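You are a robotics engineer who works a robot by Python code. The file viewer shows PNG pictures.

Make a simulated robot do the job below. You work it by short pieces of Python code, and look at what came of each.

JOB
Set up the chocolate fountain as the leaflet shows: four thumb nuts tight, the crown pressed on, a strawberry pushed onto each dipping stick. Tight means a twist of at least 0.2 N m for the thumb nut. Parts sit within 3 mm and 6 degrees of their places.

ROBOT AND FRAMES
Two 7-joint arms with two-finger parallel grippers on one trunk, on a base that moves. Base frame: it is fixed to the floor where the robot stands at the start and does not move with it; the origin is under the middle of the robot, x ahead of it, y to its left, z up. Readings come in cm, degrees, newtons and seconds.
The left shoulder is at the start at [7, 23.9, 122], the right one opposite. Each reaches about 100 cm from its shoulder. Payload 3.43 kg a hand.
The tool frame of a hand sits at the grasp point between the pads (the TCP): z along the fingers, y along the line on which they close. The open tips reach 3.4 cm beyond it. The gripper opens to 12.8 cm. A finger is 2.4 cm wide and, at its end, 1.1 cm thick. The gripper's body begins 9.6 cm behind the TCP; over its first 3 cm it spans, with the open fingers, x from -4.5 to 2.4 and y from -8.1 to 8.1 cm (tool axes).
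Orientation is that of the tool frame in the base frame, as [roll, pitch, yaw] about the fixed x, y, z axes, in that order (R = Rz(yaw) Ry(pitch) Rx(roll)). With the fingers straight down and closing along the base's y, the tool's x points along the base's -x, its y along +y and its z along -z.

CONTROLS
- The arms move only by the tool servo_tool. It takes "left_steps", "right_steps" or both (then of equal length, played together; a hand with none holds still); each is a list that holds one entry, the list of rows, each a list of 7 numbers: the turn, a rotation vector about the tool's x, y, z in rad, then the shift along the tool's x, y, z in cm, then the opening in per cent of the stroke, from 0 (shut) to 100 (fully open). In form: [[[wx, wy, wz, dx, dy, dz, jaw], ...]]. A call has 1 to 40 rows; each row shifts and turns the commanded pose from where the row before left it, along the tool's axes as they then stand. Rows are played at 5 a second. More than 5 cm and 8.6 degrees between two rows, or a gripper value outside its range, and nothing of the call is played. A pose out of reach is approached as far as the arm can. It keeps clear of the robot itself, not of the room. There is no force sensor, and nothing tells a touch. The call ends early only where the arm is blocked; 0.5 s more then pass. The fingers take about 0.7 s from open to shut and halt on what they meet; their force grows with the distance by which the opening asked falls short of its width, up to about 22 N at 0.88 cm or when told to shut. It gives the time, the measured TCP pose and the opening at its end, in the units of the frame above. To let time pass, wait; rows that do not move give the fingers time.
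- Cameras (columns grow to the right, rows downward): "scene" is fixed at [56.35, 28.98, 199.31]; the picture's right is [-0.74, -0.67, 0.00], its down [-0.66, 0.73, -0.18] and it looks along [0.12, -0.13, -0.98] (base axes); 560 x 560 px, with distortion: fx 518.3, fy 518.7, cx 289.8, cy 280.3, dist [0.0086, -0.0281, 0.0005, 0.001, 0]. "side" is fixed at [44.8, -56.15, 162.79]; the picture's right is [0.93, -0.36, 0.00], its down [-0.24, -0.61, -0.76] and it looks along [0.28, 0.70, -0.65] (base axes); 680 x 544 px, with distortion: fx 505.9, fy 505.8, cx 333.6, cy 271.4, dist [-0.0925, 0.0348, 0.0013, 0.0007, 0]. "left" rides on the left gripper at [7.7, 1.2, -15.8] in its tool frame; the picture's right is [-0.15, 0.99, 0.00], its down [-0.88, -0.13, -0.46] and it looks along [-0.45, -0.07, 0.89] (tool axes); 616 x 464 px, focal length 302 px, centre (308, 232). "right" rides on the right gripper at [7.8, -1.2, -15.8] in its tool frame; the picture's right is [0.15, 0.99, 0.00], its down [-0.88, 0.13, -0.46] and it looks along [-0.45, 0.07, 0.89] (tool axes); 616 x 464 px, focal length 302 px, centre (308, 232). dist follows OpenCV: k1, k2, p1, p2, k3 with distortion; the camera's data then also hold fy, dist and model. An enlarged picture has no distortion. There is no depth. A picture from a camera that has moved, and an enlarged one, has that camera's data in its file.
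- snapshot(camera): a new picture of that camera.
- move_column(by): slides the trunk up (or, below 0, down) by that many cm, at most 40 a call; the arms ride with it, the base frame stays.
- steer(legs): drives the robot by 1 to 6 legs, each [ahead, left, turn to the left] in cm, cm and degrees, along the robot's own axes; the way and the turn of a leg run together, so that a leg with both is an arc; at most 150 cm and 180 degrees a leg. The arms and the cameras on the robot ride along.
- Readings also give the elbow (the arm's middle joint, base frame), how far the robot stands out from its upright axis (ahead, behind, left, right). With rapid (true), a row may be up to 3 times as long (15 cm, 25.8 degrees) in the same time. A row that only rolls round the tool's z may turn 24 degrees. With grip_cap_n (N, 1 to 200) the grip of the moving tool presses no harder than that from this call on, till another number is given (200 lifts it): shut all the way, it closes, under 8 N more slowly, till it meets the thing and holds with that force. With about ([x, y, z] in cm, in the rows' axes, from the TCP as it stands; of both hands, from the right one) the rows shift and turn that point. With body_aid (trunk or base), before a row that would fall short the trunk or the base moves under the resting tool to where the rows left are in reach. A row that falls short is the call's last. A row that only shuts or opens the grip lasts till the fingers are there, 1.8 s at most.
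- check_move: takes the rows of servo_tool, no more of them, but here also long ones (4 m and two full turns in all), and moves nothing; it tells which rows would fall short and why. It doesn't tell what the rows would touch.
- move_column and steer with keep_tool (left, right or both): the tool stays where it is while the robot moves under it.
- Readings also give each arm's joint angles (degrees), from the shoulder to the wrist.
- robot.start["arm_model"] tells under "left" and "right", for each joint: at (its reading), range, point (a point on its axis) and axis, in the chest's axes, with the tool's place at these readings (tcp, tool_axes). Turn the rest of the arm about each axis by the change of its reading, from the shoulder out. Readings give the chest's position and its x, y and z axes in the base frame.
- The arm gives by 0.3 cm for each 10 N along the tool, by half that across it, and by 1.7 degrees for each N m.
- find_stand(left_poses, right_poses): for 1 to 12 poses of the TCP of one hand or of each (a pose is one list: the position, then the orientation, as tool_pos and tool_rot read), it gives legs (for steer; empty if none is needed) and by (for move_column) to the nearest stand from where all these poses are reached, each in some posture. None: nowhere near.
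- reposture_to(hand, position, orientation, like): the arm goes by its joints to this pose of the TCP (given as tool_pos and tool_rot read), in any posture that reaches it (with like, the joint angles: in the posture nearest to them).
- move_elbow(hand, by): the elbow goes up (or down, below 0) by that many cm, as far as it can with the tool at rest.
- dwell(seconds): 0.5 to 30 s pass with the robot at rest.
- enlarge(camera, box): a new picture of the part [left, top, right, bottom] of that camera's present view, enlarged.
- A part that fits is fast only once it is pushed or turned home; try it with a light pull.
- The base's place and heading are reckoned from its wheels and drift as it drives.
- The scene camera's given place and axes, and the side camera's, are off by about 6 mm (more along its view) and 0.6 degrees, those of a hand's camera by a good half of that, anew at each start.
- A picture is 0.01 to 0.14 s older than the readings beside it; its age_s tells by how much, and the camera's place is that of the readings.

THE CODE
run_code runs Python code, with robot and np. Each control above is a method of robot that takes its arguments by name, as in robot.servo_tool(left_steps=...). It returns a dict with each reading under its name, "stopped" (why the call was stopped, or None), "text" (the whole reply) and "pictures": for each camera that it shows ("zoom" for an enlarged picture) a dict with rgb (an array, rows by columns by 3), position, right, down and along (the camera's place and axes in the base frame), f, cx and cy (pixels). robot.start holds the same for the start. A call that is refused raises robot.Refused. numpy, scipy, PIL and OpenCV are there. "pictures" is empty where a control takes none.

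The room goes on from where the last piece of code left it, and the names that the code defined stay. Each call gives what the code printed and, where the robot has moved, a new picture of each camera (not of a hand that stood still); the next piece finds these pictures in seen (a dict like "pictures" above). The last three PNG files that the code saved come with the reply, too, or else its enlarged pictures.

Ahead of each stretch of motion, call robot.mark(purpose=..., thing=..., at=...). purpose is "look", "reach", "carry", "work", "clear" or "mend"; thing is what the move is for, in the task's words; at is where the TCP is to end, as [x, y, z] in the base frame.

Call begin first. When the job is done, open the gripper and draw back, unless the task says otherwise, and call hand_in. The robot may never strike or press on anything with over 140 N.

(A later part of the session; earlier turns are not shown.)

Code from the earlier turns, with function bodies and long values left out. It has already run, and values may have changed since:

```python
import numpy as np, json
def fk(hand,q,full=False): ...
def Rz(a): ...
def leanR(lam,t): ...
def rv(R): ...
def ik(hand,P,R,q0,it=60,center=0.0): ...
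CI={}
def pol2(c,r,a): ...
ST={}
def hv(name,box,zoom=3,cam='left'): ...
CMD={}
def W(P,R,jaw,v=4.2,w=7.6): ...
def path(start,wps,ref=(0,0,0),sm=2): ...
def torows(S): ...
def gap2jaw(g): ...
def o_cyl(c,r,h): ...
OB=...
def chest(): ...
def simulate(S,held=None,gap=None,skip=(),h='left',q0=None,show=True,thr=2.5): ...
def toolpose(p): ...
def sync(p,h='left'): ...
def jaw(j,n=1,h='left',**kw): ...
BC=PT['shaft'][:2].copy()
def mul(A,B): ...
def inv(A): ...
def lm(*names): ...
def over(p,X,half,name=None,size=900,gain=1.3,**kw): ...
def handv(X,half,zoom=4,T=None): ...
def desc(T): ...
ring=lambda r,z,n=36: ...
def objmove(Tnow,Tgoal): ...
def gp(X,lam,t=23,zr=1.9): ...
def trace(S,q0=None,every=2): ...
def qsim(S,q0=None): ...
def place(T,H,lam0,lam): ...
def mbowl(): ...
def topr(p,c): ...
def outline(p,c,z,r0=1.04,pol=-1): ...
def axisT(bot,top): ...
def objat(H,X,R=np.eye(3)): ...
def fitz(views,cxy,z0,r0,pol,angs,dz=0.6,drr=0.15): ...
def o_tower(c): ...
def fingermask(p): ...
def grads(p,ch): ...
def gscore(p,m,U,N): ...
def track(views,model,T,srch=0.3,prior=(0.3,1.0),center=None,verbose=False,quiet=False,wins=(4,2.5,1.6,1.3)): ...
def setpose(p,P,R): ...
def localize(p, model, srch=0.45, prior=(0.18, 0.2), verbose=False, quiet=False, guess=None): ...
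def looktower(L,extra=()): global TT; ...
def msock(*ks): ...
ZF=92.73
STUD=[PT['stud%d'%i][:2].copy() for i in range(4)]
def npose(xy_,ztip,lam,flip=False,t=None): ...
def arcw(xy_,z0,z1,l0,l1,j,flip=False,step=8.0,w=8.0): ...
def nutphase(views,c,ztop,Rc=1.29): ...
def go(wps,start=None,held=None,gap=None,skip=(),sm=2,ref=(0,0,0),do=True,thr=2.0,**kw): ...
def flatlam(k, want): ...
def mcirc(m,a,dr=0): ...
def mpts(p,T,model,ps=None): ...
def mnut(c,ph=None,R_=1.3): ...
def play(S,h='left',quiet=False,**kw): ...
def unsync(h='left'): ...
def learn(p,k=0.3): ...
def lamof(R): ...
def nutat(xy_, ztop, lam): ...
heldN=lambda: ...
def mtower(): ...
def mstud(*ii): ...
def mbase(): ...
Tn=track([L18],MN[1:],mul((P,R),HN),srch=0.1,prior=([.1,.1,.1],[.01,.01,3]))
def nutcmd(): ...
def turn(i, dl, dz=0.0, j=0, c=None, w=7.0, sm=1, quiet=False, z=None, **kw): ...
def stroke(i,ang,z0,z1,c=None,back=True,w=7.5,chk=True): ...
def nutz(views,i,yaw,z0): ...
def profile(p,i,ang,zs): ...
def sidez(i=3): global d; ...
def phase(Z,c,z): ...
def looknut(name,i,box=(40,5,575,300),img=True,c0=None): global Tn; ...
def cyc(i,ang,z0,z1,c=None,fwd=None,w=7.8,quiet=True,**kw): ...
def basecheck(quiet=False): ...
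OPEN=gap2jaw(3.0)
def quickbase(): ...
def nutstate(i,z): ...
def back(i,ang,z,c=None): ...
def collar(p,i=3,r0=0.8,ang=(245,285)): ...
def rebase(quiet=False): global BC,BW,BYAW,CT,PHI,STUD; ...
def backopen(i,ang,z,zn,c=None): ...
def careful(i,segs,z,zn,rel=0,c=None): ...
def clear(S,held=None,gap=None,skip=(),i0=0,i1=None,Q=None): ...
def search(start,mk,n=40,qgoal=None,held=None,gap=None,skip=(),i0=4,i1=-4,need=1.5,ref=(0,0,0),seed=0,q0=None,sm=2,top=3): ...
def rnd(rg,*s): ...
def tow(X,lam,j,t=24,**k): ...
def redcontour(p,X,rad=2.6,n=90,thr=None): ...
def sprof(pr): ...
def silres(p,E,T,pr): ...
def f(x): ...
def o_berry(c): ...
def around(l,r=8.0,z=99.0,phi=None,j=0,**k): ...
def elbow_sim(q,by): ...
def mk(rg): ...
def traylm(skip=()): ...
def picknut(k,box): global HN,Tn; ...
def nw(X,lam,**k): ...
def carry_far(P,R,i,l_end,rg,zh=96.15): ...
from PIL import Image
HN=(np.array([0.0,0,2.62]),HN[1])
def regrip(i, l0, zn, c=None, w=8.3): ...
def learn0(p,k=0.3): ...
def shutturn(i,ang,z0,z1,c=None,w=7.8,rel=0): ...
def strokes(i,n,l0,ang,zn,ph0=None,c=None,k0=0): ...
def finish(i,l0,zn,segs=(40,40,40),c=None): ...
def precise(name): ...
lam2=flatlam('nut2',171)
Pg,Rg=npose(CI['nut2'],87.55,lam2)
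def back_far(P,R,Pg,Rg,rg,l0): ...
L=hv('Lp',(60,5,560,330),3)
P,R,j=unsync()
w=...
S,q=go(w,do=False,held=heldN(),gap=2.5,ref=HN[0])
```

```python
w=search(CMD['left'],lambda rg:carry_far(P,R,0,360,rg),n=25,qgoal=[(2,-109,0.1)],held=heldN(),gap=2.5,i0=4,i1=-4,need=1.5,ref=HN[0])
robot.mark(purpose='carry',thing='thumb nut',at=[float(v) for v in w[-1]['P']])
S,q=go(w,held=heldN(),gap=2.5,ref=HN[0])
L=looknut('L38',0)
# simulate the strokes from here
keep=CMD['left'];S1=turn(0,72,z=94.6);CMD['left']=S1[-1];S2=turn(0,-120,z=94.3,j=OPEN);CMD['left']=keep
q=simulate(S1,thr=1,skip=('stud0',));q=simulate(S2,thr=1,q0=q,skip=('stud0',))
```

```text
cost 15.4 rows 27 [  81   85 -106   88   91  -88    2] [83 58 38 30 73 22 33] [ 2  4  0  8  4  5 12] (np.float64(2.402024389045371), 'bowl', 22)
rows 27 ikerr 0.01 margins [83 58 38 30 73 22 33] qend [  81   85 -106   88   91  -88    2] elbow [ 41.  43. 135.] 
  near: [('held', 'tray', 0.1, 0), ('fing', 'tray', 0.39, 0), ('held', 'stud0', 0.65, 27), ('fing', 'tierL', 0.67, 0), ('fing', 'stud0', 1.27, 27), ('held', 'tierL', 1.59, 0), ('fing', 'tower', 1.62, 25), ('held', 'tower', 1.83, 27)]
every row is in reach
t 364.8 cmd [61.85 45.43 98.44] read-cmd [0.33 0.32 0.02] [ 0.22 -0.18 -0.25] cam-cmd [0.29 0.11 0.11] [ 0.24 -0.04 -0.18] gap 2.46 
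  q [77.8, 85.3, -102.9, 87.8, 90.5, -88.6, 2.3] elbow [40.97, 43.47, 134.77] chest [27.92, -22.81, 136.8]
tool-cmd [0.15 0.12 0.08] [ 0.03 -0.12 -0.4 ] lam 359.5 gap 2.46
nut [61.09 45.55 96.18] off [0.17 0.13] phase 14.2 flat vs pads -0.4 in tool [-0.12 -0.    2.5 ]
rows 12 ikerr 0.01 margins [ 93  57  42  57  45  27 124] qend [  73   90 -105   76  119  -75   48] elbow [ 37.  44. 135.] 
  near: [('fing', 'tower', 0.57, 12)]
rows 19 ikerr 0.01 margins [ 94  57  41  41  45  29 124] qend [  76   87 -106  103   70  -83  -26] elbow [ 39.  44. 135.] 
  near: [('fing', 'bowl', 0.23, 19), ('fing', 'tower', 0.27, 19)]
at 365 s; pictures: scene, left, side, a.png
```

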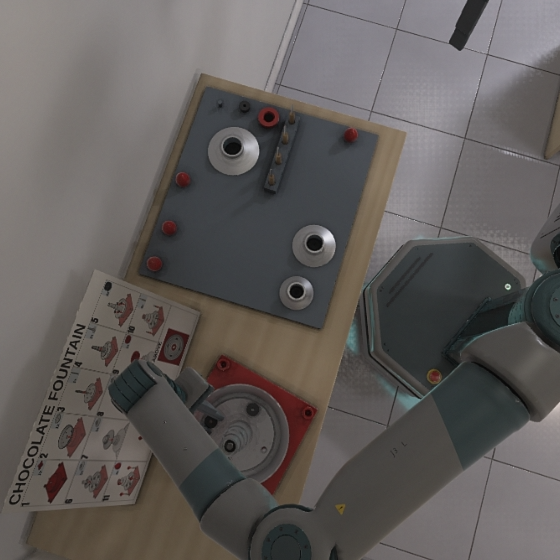

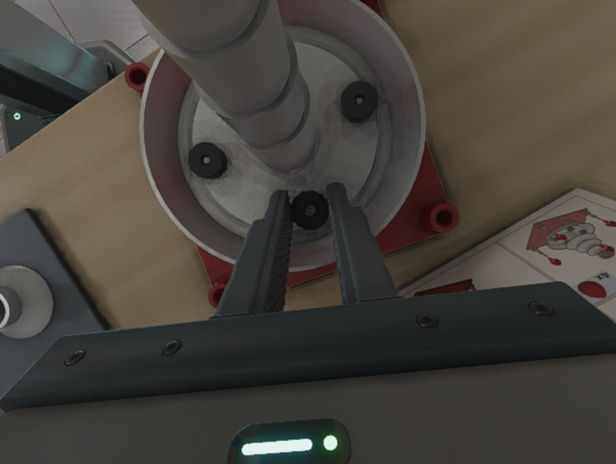

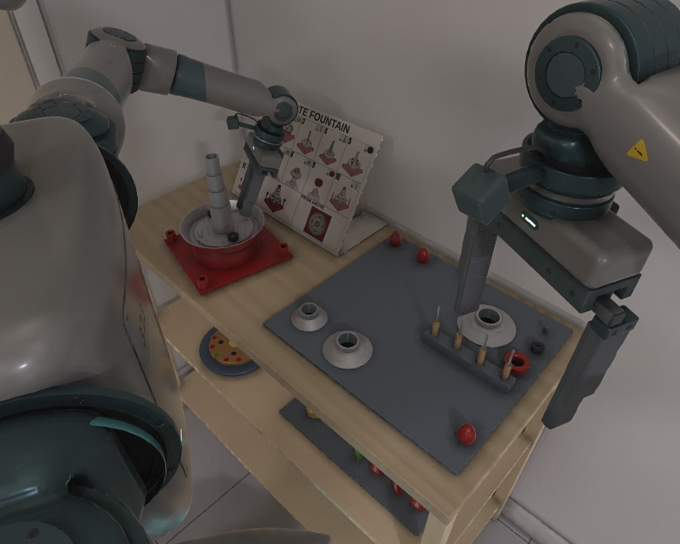

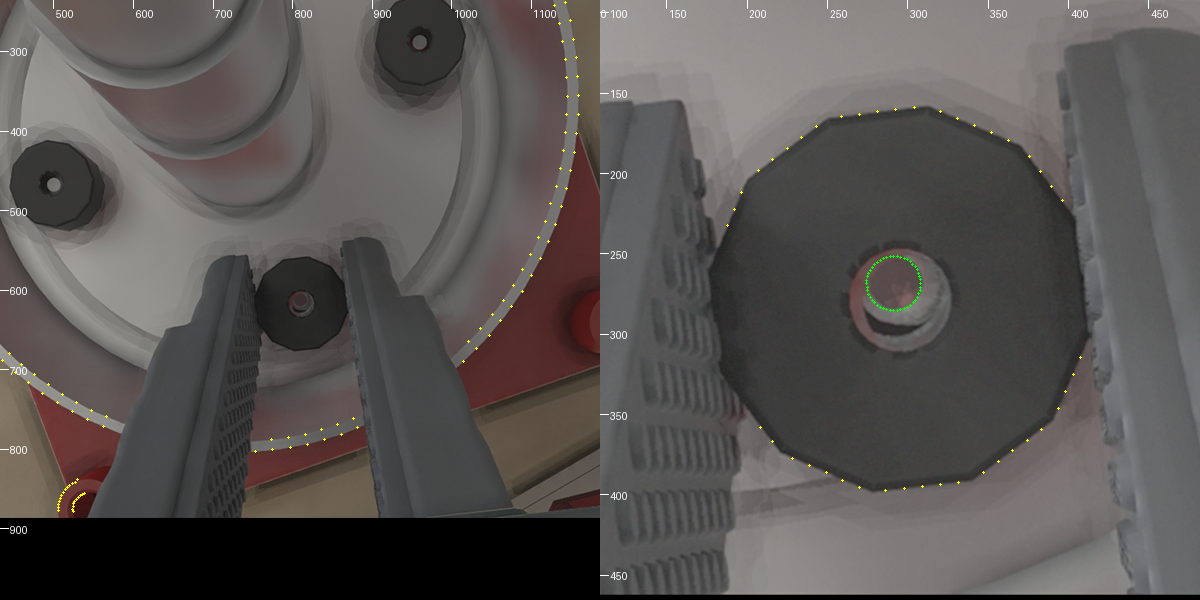

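```python
learn(L);sync(L);HN=mul(inv(toolpose(L)),Tn);print(HN[0])
S=turn(0,28,z=95.84,w=6);simulate(S,thr=0.8,skip=('stud0',))
play(S,quiet=True);L=looknut('L39',0)
if np.linalg.norm(Tn[0][:2]-STUD[0])<0.12:
    learn(L);sync(L)
    S=turn(0,72.3-lamof(CMD['left'][1]),z=94.6,w=6);simulate(S,thr=0.8,skip=('stud0',))
    robot.mark(purpose='carry',thing='thumb nut',at=[float(v) for v in S[-1][0]])
    play(S,quiet=True);L=looknut('L40',0)
```

```text
actual-raw [0.15 0.12 0.08] [ 0.03 -0.12 -0.4 ]
sync [0.15 0.12 0.08] [ 0.03 -0.12 -0.4 ]
[-0.12 -0.    2.5 ]
rows 6 ikerr 0.01 margins [ 92  62  44  57  62  27 153] qend [  76   85 -103   80  102  -86   19] elbow [ 40.  44. 135.] 
  near: []
tool-cmd [-0.01 -0.06  0.13] [-0.23  0.48  0.09] lam 27.6 gap 2.46
nut [60.9  45.35 95.99] off [-0.03 -0.07] phase 12.3 flat vs pads -0.3 in tool [-0.11 -0.    2.5 ]
actual-raw [0.1  0.03 0.18] [-0.21  0.4  -0.19]
sync [-0.01 -0.06  0.13] [-0.23  0.48  0.09]
rows 9 ikerr 0.01 margins [ 95  57  44  64  45  28 124] qend [  72   90 -103   76  119  -75   48] elbow [ 37.  44. 135.] 
  near: [('fing', 'tower', 0.62, 9)]
tool-cmd [-0.02 -0.07  0.1 ] [ 0.53 -0.25 -0.51] lam 72.0 gap 2.46
nut [60.93 45.42 94.7 ] off [0.01 0.  ] phase 23.9 flat vs pads -3.1 in tool [-0.16 -0.01  2.47]
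at 369 s; pictures: scene, left, side, a.png
```

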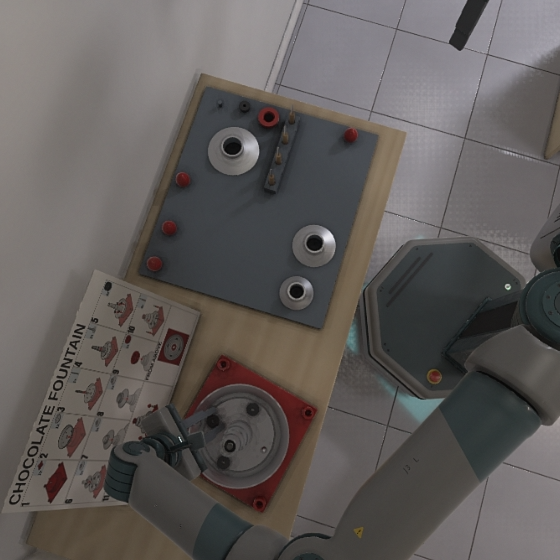

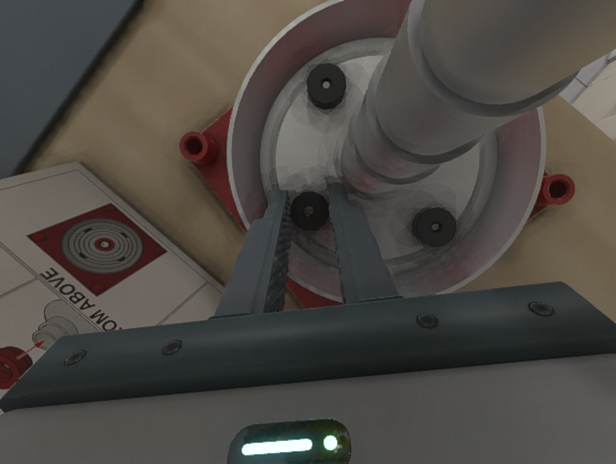

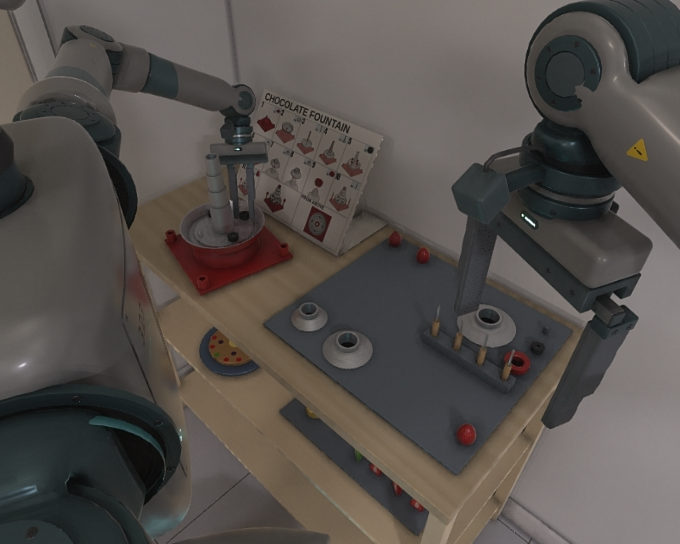

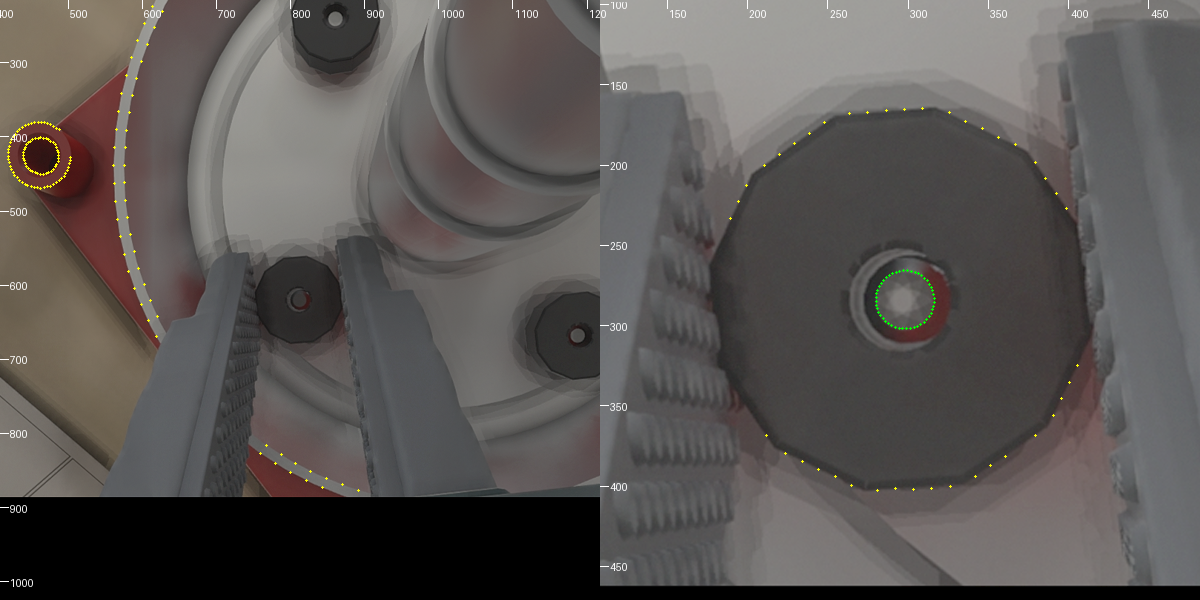

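```python
S=turn(0,-120,z=94.56,w=7.5)
robot.mark(purpose='work',thing='thumb nut',at=[float(v) for v in S[-1][0]])
play(S,quiet=True);print(1,end='');ph0,rel=nutstate(0,94.66)
HN=(np.array([0.0,0,2.62]),HN[1])
l0=72.3+((ph0+15-72.3+15)%30-15);print(l0)
zn,ok=strokes(0,4,l0,120,94.665,ph0,k0=2)
print(zn,ok,quickbase(),ST['left_joint angles']);L=looknut('L41',0)
```

```text
1  lam 312.3 gap 2.46 nut z 94.64 off [0.02 0.01] phase 25.1 rel -2.2 err [-0.    0.04  0.06] [0.44 0.29 0.17] intool [-0.16 -0.    2.48]
70.1056189613128
  lam 69.8 gap 2.94 nut z 94.66 off [0.01 0.01] phase 25.2 rel 0.4 err [ 0.13 -0.04  0.  ] [0.08 0.12 0.05] intool [0.   0.13 2.63]
2  lam 309.4 gap 2.45 nut z 94.61 off [0.02 0.02] phase 25.4 rel 1.0 err [ 0.05 -0.04 -0.07] [ 0.18 -0.39  0.08] intool [0.09 0.   2.6 ]
  lam 70.8 gap 3.02 nut z 94.63 off [0.01 0.  ] phase 25.3 rel -0.5 err [-0.14  0.05  0.04] [ 0.02 -0.28  0.08] intool [-0.02 -0.15  2.66]
3  lam 309.7 gap 2.42 nut z 94.58 off [0.02 0.01] phase 25.3 rel 0.6 err [ 0.01  0.01 -0.01] [ 0.41  0.04 -0.09] intool [-0.02  0.    2.62]
  lam 69.7 gap 3.02 nut z 94.60 off [0.01 0.01] phase 26.1 rel 1.4 err [-0.1  -0.1  -0.08] [0.   0.21 0.05] intool [-0.09 -0.08  2.49]
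4  lam 310.7 gap 2.41 nut z 94.54 off [0.02 0.01] phase 26.5 rel 0.8 err [ 0.03 -0.01 -0.03] [0.35 0.07 0.01] intool [ 0.01 -0.    2.62]
  lam 69.9 gap 3.03 nut z 94.57 off [0.01 0.  ] phase 26.5 rel 1.7 err [-0.01 -0.02 -0.02] [0.01 0.11 0.01] intool [-0.02 -0.01  2.59]
5  lam 311.7 gap 2.45 nut z 94.51 off [0.02 0.01] phase 27.9 rel 1.2 err [ 0.06 -0.02 -0.01] [-0.08 -0.14  0.3 ] intool [ 0.05 -0.    2.65]
94.53166666666668 True (array([-0.07, -0.03]), np.float64(0.30827646591274116)) [45.6, 87.6, -74.5, 103.8, 68.8, -83.1, -26.2]
tool-cmd [ 0.06 -0.02 -0.01] [-0.08 -0.14  0.3 ] lam 311.7 gap 2.45
nut [60.94 45.43 94.51] off [0.02 0.01] phase 27.9 flat vs pads 1.2 in tool [ 0.05 -0.    2.65]
at 407 s; pictures: scene, left, side, a.png
```

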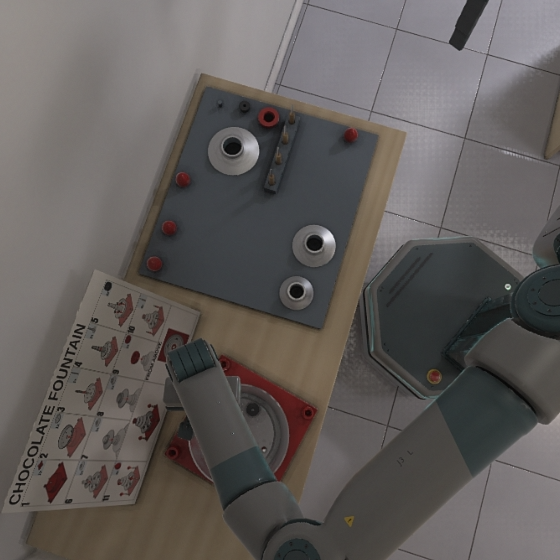

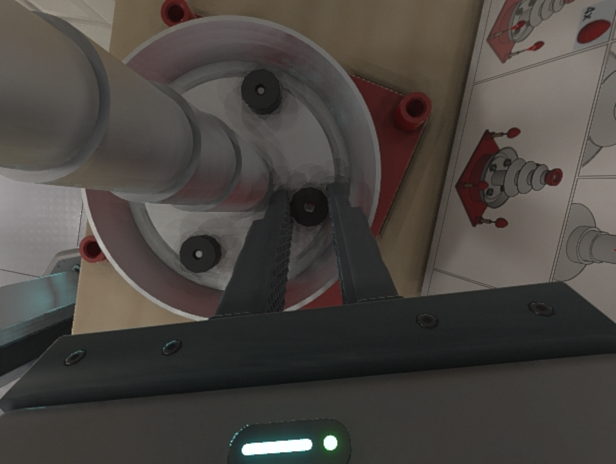

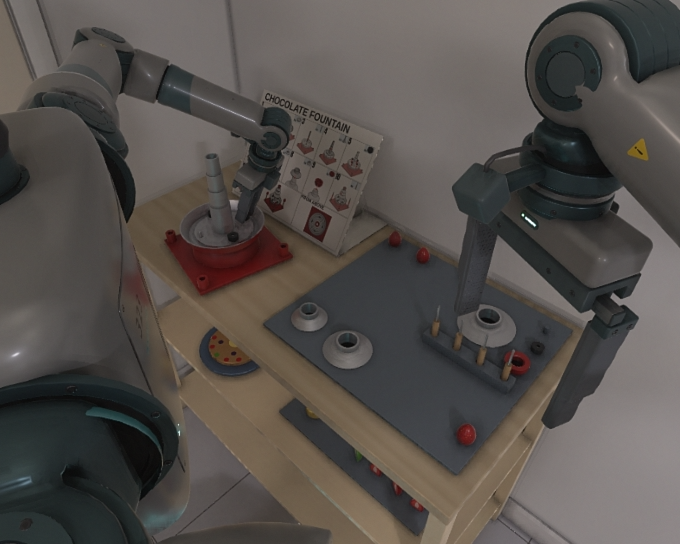

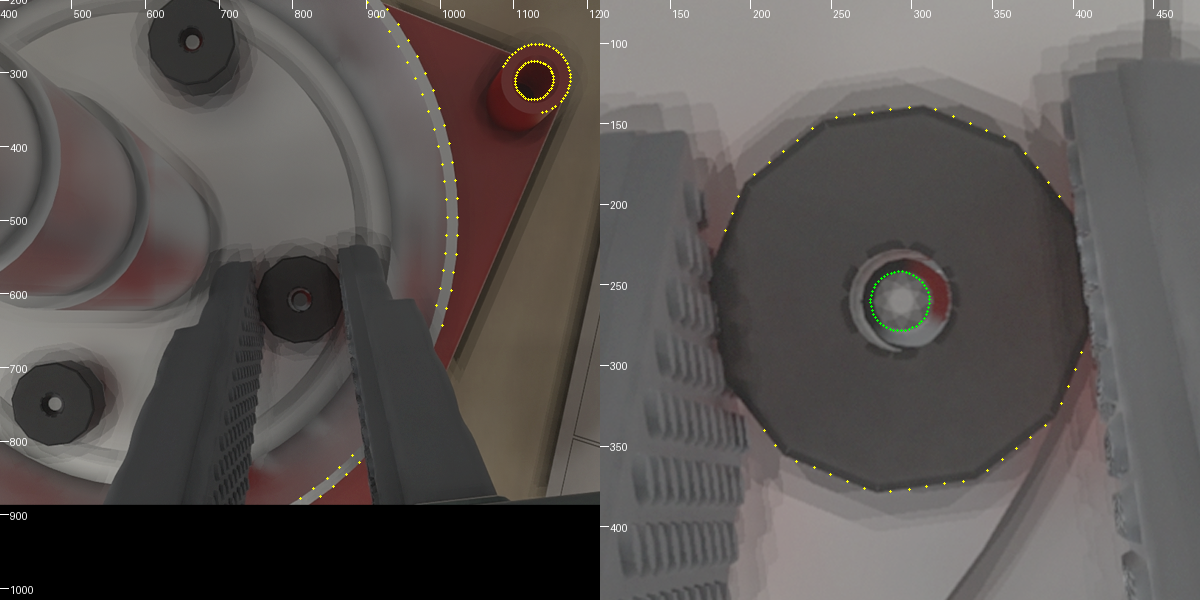

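```python
ph0=27.9
for k in range(6,13):
    l0=72.3+((ph0+15-72.3+15)%30-15)-0.3
    ph,rel=regrip(0,l0,zn);qa=ST['left_joint angles']
    if abs((ph-ph0+15)%30-15)>4: print('dragged');break
    shutturn(0,120.8,zn,zn-0.038,rel=rel if abs(rel)<6 else 0);zn-=0.0333
    print(k,end='');ph0,rel=nutstate(0,zn);print('    ',qa,ST['left_joint angles'],ST['left_elbow'])
    if abs(rel)>3.5: print('lag');break
    if ST['left_joint angles'][0]<0: print('J1 low');break
print(zn,quickbase());L=looknut('L42',0)
```

```text
lam 72.7 gap 3.04 nut z 94.53 off [0.01 0.  ] phase 27.6 rel -0.1 err [0.05 0.01 0.1 ] [0.08 0.04 0.25] intool [-0.02  0.04  2.72]
6  lam 311.1 gap 2.46 nut z 94.47 off [0.02 0.01] phase 27.0 rel 0.9 err [0.   0.01 0.03] [ 0.04 -0.29 -0.14] intool [-0.02 -0.    2.66]
     [37.4, 90.1, -69.8, 75.8, 119.2, -73.3, 47.9] [38.7, 87.7, -67.4, 104.0, 68.4, -83.2, -26.2] [38.2, 43.41, 134.61]
  lam 72.0 gap 3.06 nut z 94.50 off [0.01 0.  ] phase 26.7 rel -0.3 err [-0.07  0.14 -0.02] [ 0.   -0.15 -0.  ] intool [ 0.11 -0.11  2.63]
7  lam 310.1 gap 2.43 nut z 94.45 off [0.02 0.01] phase 26.2 rel 1.0 err [ 0.04 -0.03  0.  ] [ 0.22 -0.19 -0.11] intool [0.03 0.   2.65]
     [30.7, 90.0, -63.2, 75.5, 119.0, -73.5, 46.5] [39.9, 87.6, -68.7, 104.4, 67.8, -83.4, -26.5] [38.5, 43.42, 134.72]
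  lam 70.7 gap 3.04 nut z 94.47 off [0.01 0.  ] phase 25.8 rel 0.2 err [-0.09  0.04  0.08] [ 0.14 -0.07 -0.26] intool [-0.02 -0.11  2.69]
8  lam 309.9 gap 2.44 nut z 94.41 off [0.02 0.01] phase 25.7 rel 0.8 err [0.02 0.01 0.02] [0.25 0.01 0.22] intool [-0.02 -0.    2.66]
     [31.9, 89.9, -64.1, 75.8, 118.4, -73.9, 46.2] [39.7, 87.4, -68.6, 104.3, 67.6, -83.5, -26.9] [38.23, 43.65, 134.72]
  lam 70.7 gap 3.04 nut z 94.44 off [0. 0.] phase 26.3 rel 0.5 err [ 0.06 -0.16 -0.12] [-0.33  0.01  0.11] intool [-0.09  0.11  2.45]
9  lam 310.4 gap 2.44 nut z 94.37 off [0.02 0.02] phase 26.2 rel 0.9 err [-0.02  0.06 -0.06] [ 0.16 -0.02  0.21] intool [-0.04 -0.    2.56]
     [31.8, 89.4, -63.9, 75.2, 118.5, -74.3, 46.0] [37.6, 87.3, -66.8, 103.9, 67.6, -83.1, -26.8] [38.59, 43.34, 134.74]
  lam 71.1 gap 3.07 nut z 94.40 off [0. 0.] phase 25.9 rel -0.2 err [0.01 0.03 0.12] [-0.01 -0.15 -0.18] intool [-0.02 -0.    2.74]
10  lam 309.8 gap 2.45 nut z 94.34 off [0.02 0.01] phase 25.6 rel 0.8 err [0.01 0.01 0.07] [ 0.18 -0.22  0.34] intool [-0.04 -0.    2.7 ]
     [29.8, 89.7, -62.1, 75.5, 118.4, -73.8, 46.2] [39.3, 87.7, -68.2, 104.4, 67.8, -83.1, -26.8] [38.28, 43.5, 134.95]
  lam 70.1 gap 3.03 nut z 94.37 off [0.01 0.  ] phase 25.4 rel 0.3 err [-0.09  0.   -0.08] [0.07 0.13 0.13] intool [ 0.01 -0.09  2.53]
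11  lam 309.3 gap 2.44 nut z 94.31 off [0.02 0.01] phase 24.8 rel 0.5 err [ 0.    0.02 -0.02] [ 0.21 -0.07  0.14] intool [-0.02 -0.    2.61]
     [31.5, 89.6, -63.6, 75.5, 118.1, -74.2, 46.2] [38.3, 87.6, -67.4, 104.5, 67.4, -83.0, -27.3] [38.33, 43.76, 134.32]
  lam 69.7 gap 3.05 nut z 94.34 off [0.01 0.  ] phase 24.6 rel -0.1 err [-0.02  0.05  0.08] [-0.05  0.06  0.21] intool [ 0.   -0.04  2.7 ]
12  lam 307.7 gap 2.47 nut z 94.28 off [0.02 0.01] phase 23.8 rel 1.1 err [-0.01  0.01 -0.  ] [ 0.24 -0.34 -0.17] intool [-0.02  0.    2.63]
     [30.6, 89.4, -62.4, 75.2, 117.8, -74.7, 45.6] [37.6, 87.8, -67.2, 104.8, 66.8, -82.1, -27.7] [38.29, 43.53, 134.78]
94.2985666666667 (array([-0.05, -0.03]), np.float64(0.33045758707867723))
tool-cmd [-0.01  0.01 -0.  ] [ 0.24 -0.35 -0.17] lam 307.6 gap 2.47
nut [60.94 45.44 94.28] off [0.02 0.02] phase 23.8 flat vs pads 1.1 in tool [-0.02  0.    2.63]
at 467 s; pictures: scene, side, a.png
```

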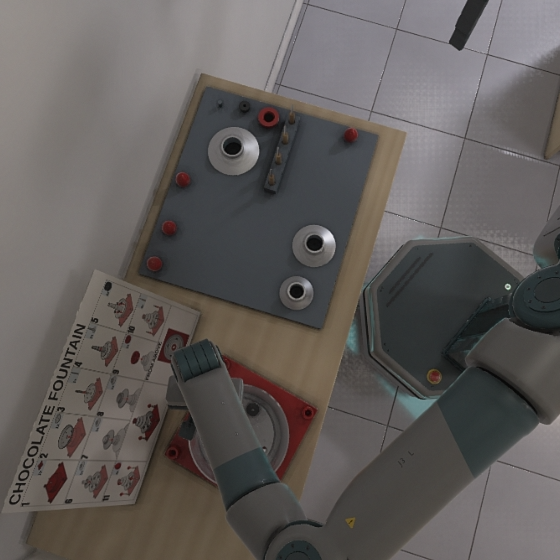

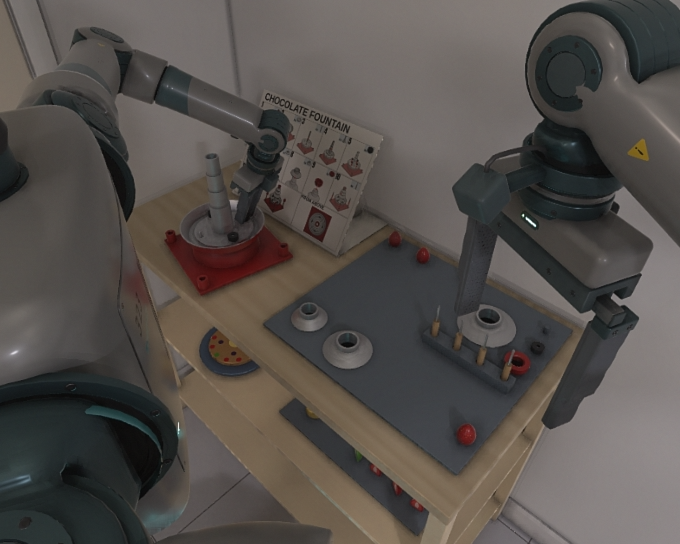

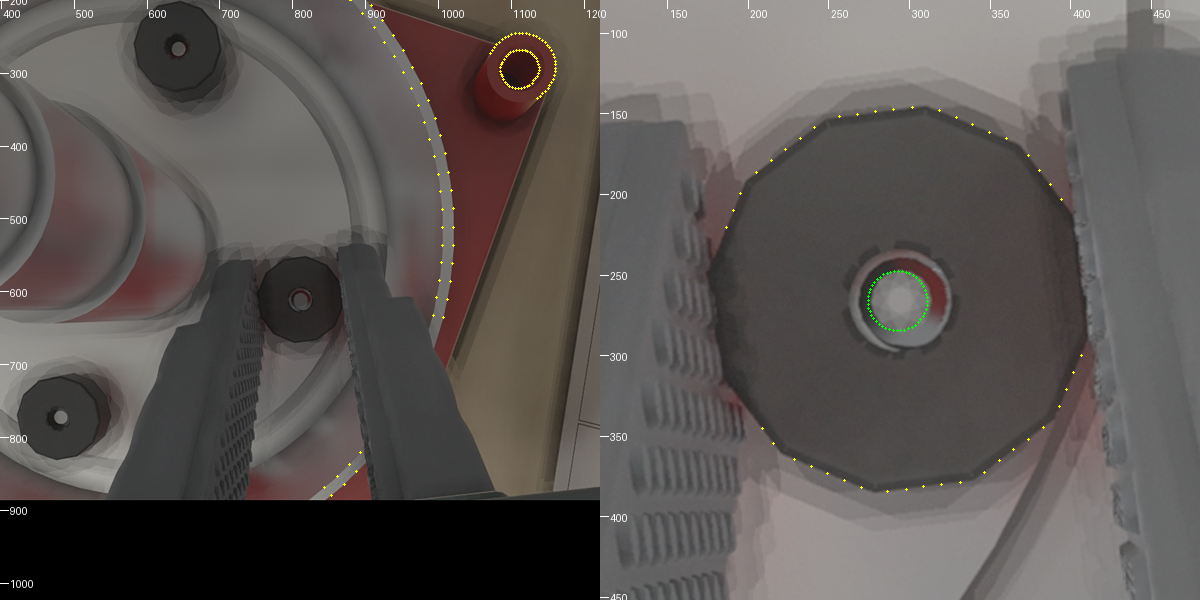

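```python
print(finish(0,38.6,94.295,segs=(24,14,14,14,14)));L=looknut('L43',0)
```

```text
lam 39.0 gap 3.02 nut z 94.30 off [0.01 0.01] phase 23.7 rel -0.3 err [-0.07  0.01 -0.06] [-0.21 -0.08 -0.09] intool [-0.03 -0.04  2.53]
   base (array([-0.12, -0.05]), np.float64(0.4245939890180612))
  lam 14.7 gap 2.46 nut z 94.31 off [-0.    0.02] phase 0.7 rel 1.0 err [-0.07 -0.    0.02] [0.19 0.02 0.45] intool [-0.07 -0.    2.59]
    base [-0.11 -0.06] 0.35 slip 1.0
  lam 0.6 gap 2.43 nut z 94.30 off [-0.    0.01] phase 20.4 rel 4.7 err [-0.01  0.02  0.03] [0.28 0.1  0.6 ] intool [-0.01 -0.    2.63]
    base [-0.11 -0.07] 0.36 slip 3.7
True
tool-cmd [-0.01  0.02  0.04] [0.27 0.08 0.6 ] lam 0.7 gap 2.43
nut [60.92 45.43 94.3 ] off [-0.    0.01] phase 20.4 flat vs pads 4.7 in tool [-0.01 -0.    2.63]
at 473 s; pictures: scene, left, side, a.png
```

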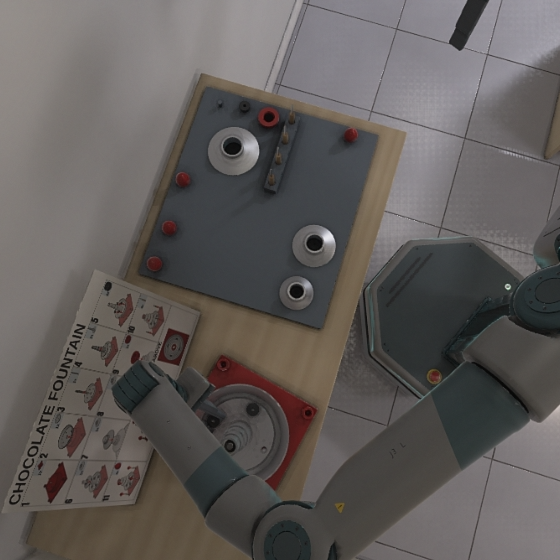

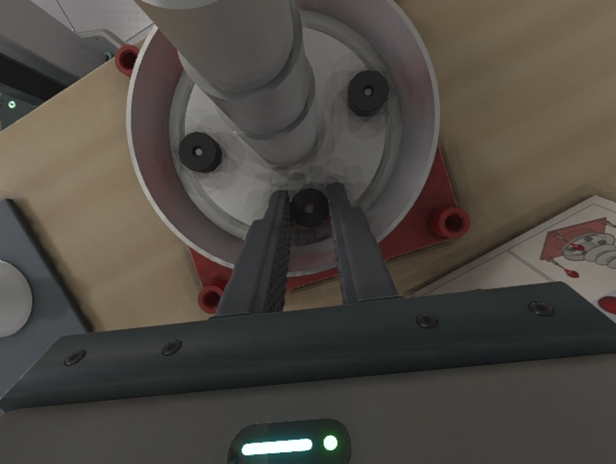

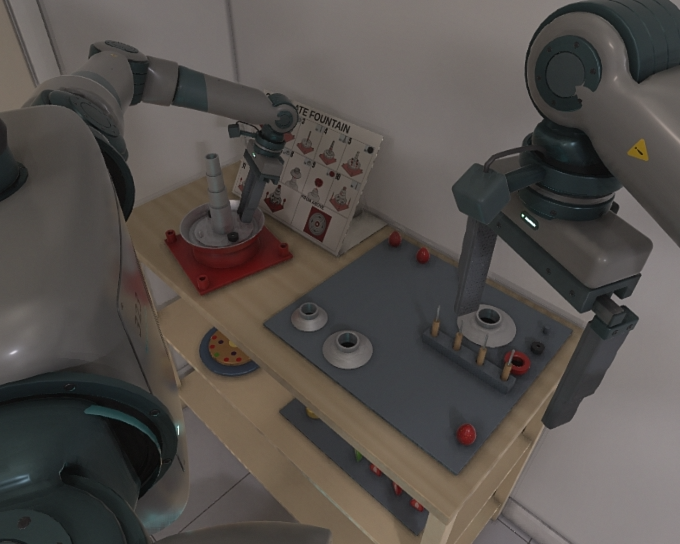

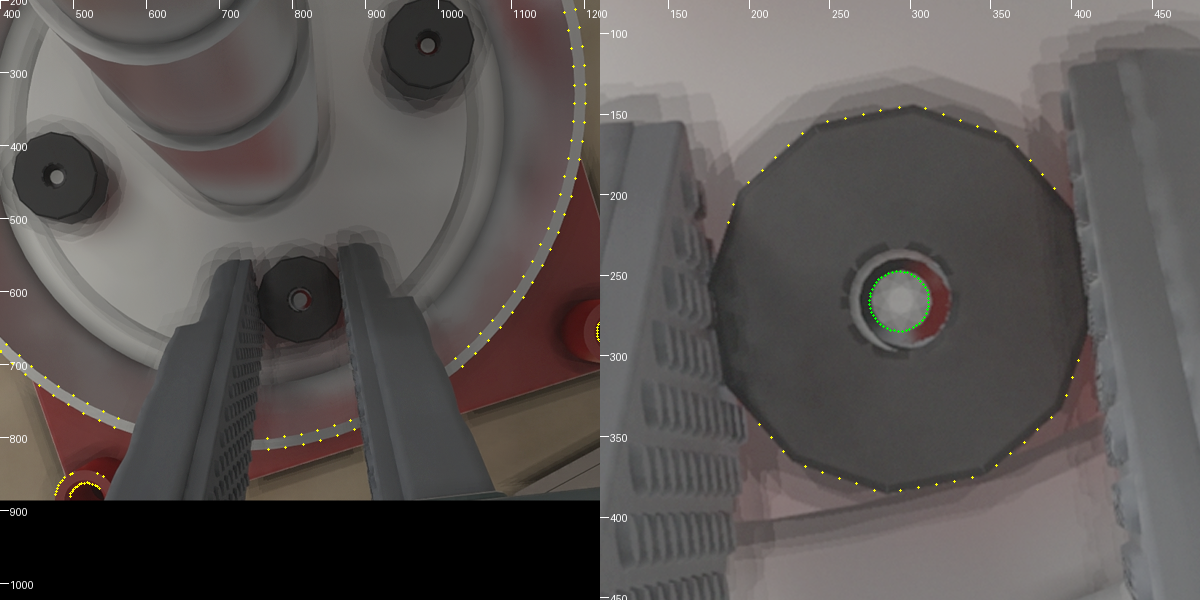

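```python
play(turn(0,-5,z=94.28,w=5),quiet=True);ph,rel=nutstate(0,94.3)
if rel>8.0:
    (Pa,Ra),La=precise('La')
    robot.mark(purpose='clear',thing='thumb nut',at=[float(v) for v in CMD['left'][0]])
    jaw(OPEN,2)
    (Pb,Rb),Lb=precise('Lb')
    print('spring',Pb-Pa,np.degrees(rv(Rb@Ra.T)));nutstate(0,94.3)
Image.new('RGB',(8,8)).save('a.png')
```

```text
lam 355.4 gap 2.49 nut z 94.28 off [0.01 0.02] phase 19.9 rel 9.5 err [0.1  0.01 0.02] [0.32 0.1  0.44] intool [ 0.07 -0.01  2.68]
gap 2.98 None
spring [ 0.01 -0.11  0.06] [-0.27 -0.09 -0.58]
  lam 355.4 gap 2.98 nut z 94.28 off [0.01 0.02] phase 19.9 rel 9.5 err [ 0.11 -0.11  0.07] [ 0.08  0.03 -0.13] intool [0.07 0.11 2.73]
at 475 s; pictures: scene, left, side, a.png
```

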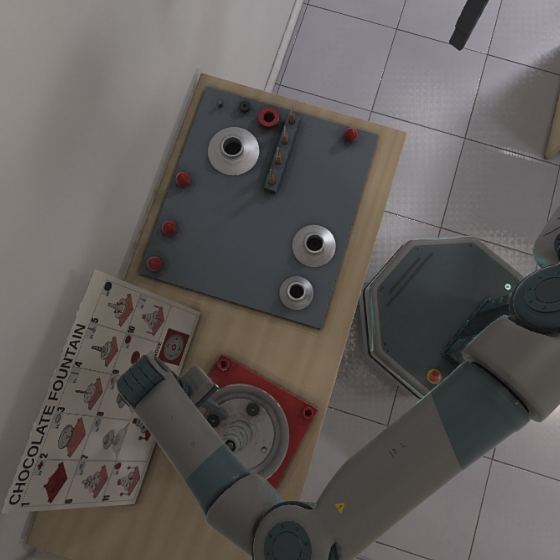

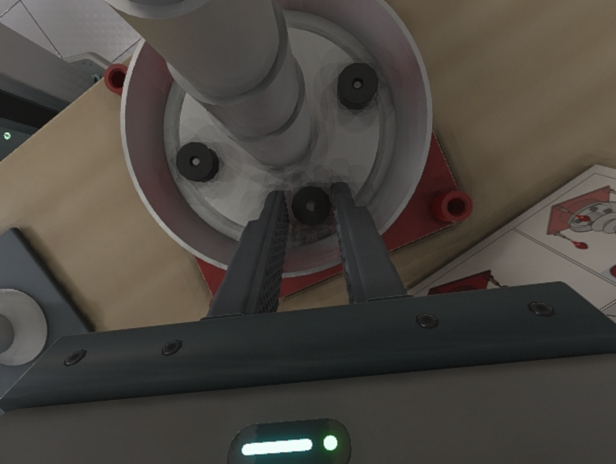

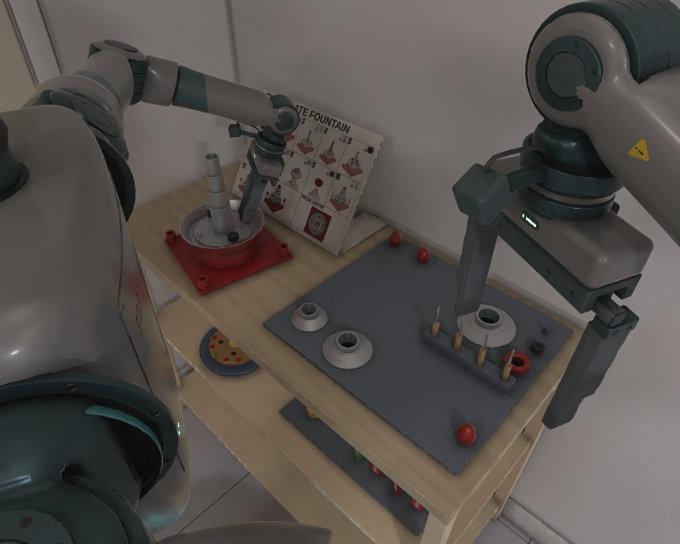

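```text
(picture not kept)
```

```python
OB.pop('stud0');OB['nutS0']=o_cyl([*STUD[0],ZF],1.3,1.6)
learn(Lb,0.5);P,R,j=unsync();print(P,lamof(R),ST['left_joint angles'])
lam3=flatlam('nut3',159)
def poseN(xy_,z,lam,flip,t=24,h=(0,0,2.62)):
    R=leanR(lam,t);P=np.r_[xy_[:2],z]-R@np.array(h)
    return P,(R@Rz(180) if flip else R)
def cycsim(q,flip,l0,l1,n=6,i=2):
    out=[]
    for k in range(n):
        S=[(*poseN(STUD[i],94.5,l,flip),0) for l in np.r_[np.linspace(l0,l1,16),np.linspace(l1,l0,16)[1:]]]
        Q,bad,mm,sp=qsim(S,q);q=Q[-1];out.append((Q[0].round().astype(int),Q[15].round().astype(int),round(bad,2),mm.round().astype(int),sp.round().astype(int),np.abs(Q[:,5]).min().round()))
    return out
cp,cR=chest()
for flip in (False,True):
    Pt,Rt=poseN(STUD[2],94.5,252,flip);print('flip',flip)
    for q0 in ([80,105,-110,105,40,-45,-90+180*flip],[150,80,-147,105,0,-40,-90+180*flip],[40,95,-70,105,40,-45,-90+180*flip],[120,90,-130,105,20,-45,-90+180*flip]):
        q,e,pts=ik('left',cR.T@(Pt-cp),cR.T@Rt,q0,it=100);print(' start',q.round(),round(e,2),(pts[3]@cR.T+cp).round())
        o=cycsim(q,flip,252,132)
        for a in (o[0],o[2],o[-1]): print('    ',*a)
Image.new('RGB',(8,8)).save('a.png')
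```

```text
actual-raw [ 0.02 -0.08  0.06] [-0.11 -0.   -0.09]
[62.08 45.27 96.72] 355.3013624248238 [39.1, 83.2, -63.2, 87.5, 84.9, -89.4, -0.2]
flip False
 start [  78.  112. -122.  130.   35.  -62.  -68.] 0.0 [ 21.  42. 139.]
     [  78  112 -122  130   35  -62  -68] [   5  111  -80  101    7   27 -139] 0.0 [ 71  28  20  14 126  50  33] [10  2  5  3  5  8  8] 3.0
     [  98  119 -132  130   37  -70  -80] [ -15  113  -70  101   30   30 -158] 0.01 [51 22 12 14 95 41  4] [29  3 16  3 11 16 11] 6.0
     [ 107  123 -135  130   37  -74  -86] [ -17  113  -69  101   32   30 -160] 0.01 [49 21 12 14 91 41  0] [34  4 18  3 12 18 13] 8.0
 start [ 136.  143. -135.  130.   33.  -94. -114.] 0.0 [ 13.  29. 113.]
     [ 136  143 -135  130   33  -94 -114] [ -16  113  -69  101   31   30 -159] 0.02 [34  4 12 14 93 21  1] [32  9 17  3 12 19 12] 7.0
     [ 107  123 -135  130   37  -74  -86] [ -17  113  -69  101   32   30 -160] 0.01 [49 21 12 14 91 41  0] [34  4 18  3 12 18 13] 8.0
     [ 107  123 -135  130   37  -74  -86] [ -17  113  -69  101   32   30 -160] 0.01 [49 21 12 14 91 41  0] [34  4 18  3 12 18 13] 8.0
 start [ 34. 107. -91. 130.  29. -52. -49.] 0.0 [ 29.  43. 146.]
     [ 34 107 -91 130  29 -52 -49] [  43  111 -101  101  -33   31 -105] 0.0 [ 94  33  44  14 131  63  67] [2 1 2 3 5 6 5] 3.0
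     [ 26 107 -86 130  27 -50 -46] [  50  112 -105  101  -39   33 -100] 0.0 [ 85  33  41  14 125  65  72] [4 1 2 3 6 6 6] 3.0
     [  0 109 -68 130  21 -46 -33] [  72  115 -115  101  -57   41  -87] 0.02 [52 30 32 14 96 69 85] [24  2 13  3 12 14 14] 5.0
 start [ 110.  125. -136.  130.   37.  -76.  -89.] 0.0 [ 14.  38. 128.]
     [ 110  125 -136  130   37  -76  -89] [ -15  113  -70  101   29   30 -158] 0.01 [51 20 11 14 95 39  4] [29  6 16  3 11 17 12] 6.0
     [ 107  123 -135  130   37  -74  -86] [ -17  113  -69  101   32   30 -160] 0.01 [49 21 12 14 91 41  0] [34  4 18  3 12 18 13] 8.0
     [ 107  123 -135  130   37  -74  -86] [ -17  113  -69  101   32   30 -160] 0.01 [49 21 12 14 91 41  0] [34  4 18  3 12 18 13] 8.0
flip True
 start [  78.  112. -122.  130.   35.  -62.  112.] 0.0 [ 21.  42. 139.]
     [  78  112 -122  130   35  -62  112] [  5 111 -80 101   7  27  41] 0.0 [ 71  28  20  14 126  50  60] [10  2  5  3  5  8  8] 3.0
     [  98  119 -132  130   37  -70  100] [-15 113 -70 101  29  30  22] 0.01 [51 21 12 14 92 41 72] [33  4 18  3 11 18 15] 6.0
     [-63 136 -43 130 160  46  38] [-66 127 -56 101  75  58  -9] 0.01 [  0  11  89  14   4  55 133] [ 8  7  2  3  7  3 16] 45.0
 start [ 136.  143. -135.  130.   33.  -94.   66.] 0.0 [ 13.  29. 113.]
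     [ 136  143 -135  130   33  -94   66] [ 107  125 -124  101  100  -65  -76] 0.0 [34  4 11 14 64 21 96] [ 4  2  2  3  7  6 12] 51.0
     [ 125  134 -137  130   36  -86   78] [  94  121 -122  101  108  -55  -79] 0.01 [45 12 10 14 56 29 87] [ 4  2  2  3 10  6 16] 32.0
     [ 107  123 -135  130   37  -74   94] [  77  116 -118  101  119  -44  -85] 0.01 [63 21 12 14 45 41 78] [16  3  7  3 34 11 41] 8.0
 start [ 34. 107. -91. 130.  29. -52. 131.] 0.0 [ 29.  43. 146.]
     [ 34 107 -91 130  29 -52 131] [  43  111 -101  101  -33   31   75] 0.0 [ 94  33  44  14 131  63  39] [2 1 2 3 5 6 5] 3.0
     [ 26 107 -86 130  27 -50 134] [  50  112 -105  101  -39   33   80] 0.0 [ 85  33  41  14 125  65  35] [4 1 2 3 6 6 6] 3.0
     [  0 109 -68 130  21 -46 147] [  72  115 -116  101  -57   42   93] 0.02 [52 30 31 14 96 69 16] [25  2 13  3 12 15 14] 5.0
 start [ 110.  125. -136.  130.   37.  -76.   91.] 0.0 [ 14.  38. 128.]
     [ 110  125 -136  130   37  -76   91] [  78  116 -118  101  119  -45  -85] 0.01 [60 20 11 14 45 39 78] [16  3  7  3 31 11 39] 9.0
     [ 107  123 -135  130   37  -74   94] [  77  116 -117  101  120  -44  -85] 0.02 [ 7 14 12 14  0 41 78] [35  7 18  3 36 20 41] 7.0
     [-64 136 -43 130 160  46  39] [-66 127 -56 101  75  59  -9] 0.01 [  0  11  89  14   4  55 133] [ 8  7  2  3  7  3 16] 45.0
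at 475 s; pictures: a.png
```

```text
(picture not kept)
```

```python
Pg,Rg=npose(CI['nut3'],87.55,lam3);print(lam3,Pg)
def mk3(rg):
    a=rnd(rg,4,4,2,15,4,4,15,2)
    return [W(P+[0,0,2.2],R,OPEN,v=1.6),tow(np.r_[pol2(BC,8.0,-15),98.0],340,OPEN,w=8.4),tow(np.array([69,35,99])+np.r_[a[4:6],a[7]],305+a[6],26,w=8.4),tow(np.array([83,18,100])+a[:3],235+a[3],27,w=8.4),W(Pg+[-3,2.5,9],Rz(10)@Rg,gap2jaw(3.6),w=8.4),W(Pg+[0,0,4.5],Rg,gap2jaw(3.5),v=3),W(Pg+[0,0,2.0],Rg,gap2jaw(3.4),v=1.5)]
w=search(CMD['left'],mk3,n=20,qgoal=[(2,-100,0.1)],i0=4,i1=-4,need=1.5)
S=path(CMD['left'],mk3(None));Q,bad,mm,sp=qsim(S)
for k in range(0,len(S),3):
    Wp=fk('left',Q[k],True)[2]@cR.T+cp;print(k,Q[k].round(),Wp[3].round(),Wp[5].round())
simulate(S)
Image.new('RGB',(8,8)).save('a.png')
```

```text
159.0 [103.9  -10.44  90.8 ]
cost 17.3 rows 30 [  64   25  -82   74   56  -60 -147] [103  48  65  25  79   8  25] [2 3 1 6 3 4 9] (np.float64(2.7659329273479734), 'bowl', 4)
0 [ 39.  83. -63.  88.  85. -89.  -0.] [ 41.  43. 132.] [ 71.  45. 119.]
3 [ 41.  84. -62.  92.  83. -94.  -2.] [ 41.  43. 133.] [ 72.  42. 121.]
6 [  45.   80.  -61.  103.   75. -100.  -11.] [ 43.  43. 132.] [ 74.  33. 123.]
9 [  48.   74.  -62.  111.   66. -104.  -24.] [ 46.  42. 129.] [ 75.  25. 124.]
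12 [  52.   68.  -65.  116.   58. -106.  -39.] [ 50.  40. 127.] [ 76.  18. 124.]
15 [  55.   62.  -68.  119.   52. -104.  -56.] [ 54.  38. 126.] [ 76.  12. 125.]
18 [ 59.  55. -71. 118.  48. -98. -75.] [ 58.  35. 125.] [ 78.   7. 124.]
21 [ 62.  45. -75. 110.  46. -89. -95.] [ 63.  29. 123.] [ 82.   1. 123.]
24 [  66.   35.  -78.   96.   49.  -77. -120.] [ 68.  23. 123.] [ 88.  -4. 122.]
27 [  66.   27.  -80.   79.   55.  -65. -143.] [ 71.  17. 122.] [ 94.  -7. 118.]
30 [  64.   25.  -81.   74.   55.  -61. -148.] [ 71.  16. 121.] [ 95.  -7. 114.]
rows 30 ikerr 0.02 margins [104  48  66  25  79   9  24] qend [  64   25  -81   74   55  -61 -148] elbow [ 71.  16. 121.] 
  near: [('fing', 'nutS0', 0.15, 0), ('fing', 'tower', 0.39, 0), ('fing', 'bowl', 0.86, 0), ('fing', 'nut3', 0.97, 30), ('fing', 'crown', 2.25, 30), ('fing', 'tray', 2.44, 30)]
at 475 s; pictures: a.png
```

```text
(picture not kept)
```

```python
robot.mark(purpose='reach',thing='thumb nut',at=[float(v) for v in Pg])
S,q=go(w,thr=2.0)
L=hv('Lp',(60,5,600,330),3);P,R=localize(L,traylm(),guess=CMD['left'][0],prior=(0.2,0.2));print(P-CMD['left'][0],np.degrees(rv(R@CMD['left'][1].T)))
over(L,CI['nut3'][:3],12,'a.png',size=800,gain=1.6)
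```

```text
rows 30 ikerr 0.02 margins [103  48  65  25  79   8  25] qend [  64   25  -82   74   56  -60 -147] elbow [ 71.  16. 121.] 
  near: [('fing', 'nutS0', 0.15, 0), ('fing', 'tower', 0.39, 0), ('fing', 'bowl', 0.86, 0), ('fing', 'nut3', 0.97, 30)]
every row is in reach
t 481.7 cmd [103.9  -10.44  92.8 ] read-cmd [0.23 0.37 0.19] [-0.02 -0.31  0.24] cam-cmd [0.35 0.29 0.24] [-0.09 -0.4   0.41] gap 3.53 
  q [65.5, 25.7, -83.0, 75.8, 55.7, -60.2, -145.8] elbow [71.28, 16.75, 121.44] chest [28.13, -23.11, 137.28]
track d [-0.09 -0.22 -0.01] [-0.09 -0.09 -0.07] sd [0.02 0.01 0.02 0.12 0.17 0.04] le:hole 28/0.32 le:poly 48/0.14 le:tL_B 36/0.14 le:cr_O 17/0.10
[0.15 0.32 0.1 ] [ 0.04 -0.26  0.4 ]
at 482 s; pictures: scene, left, side, a.png
```

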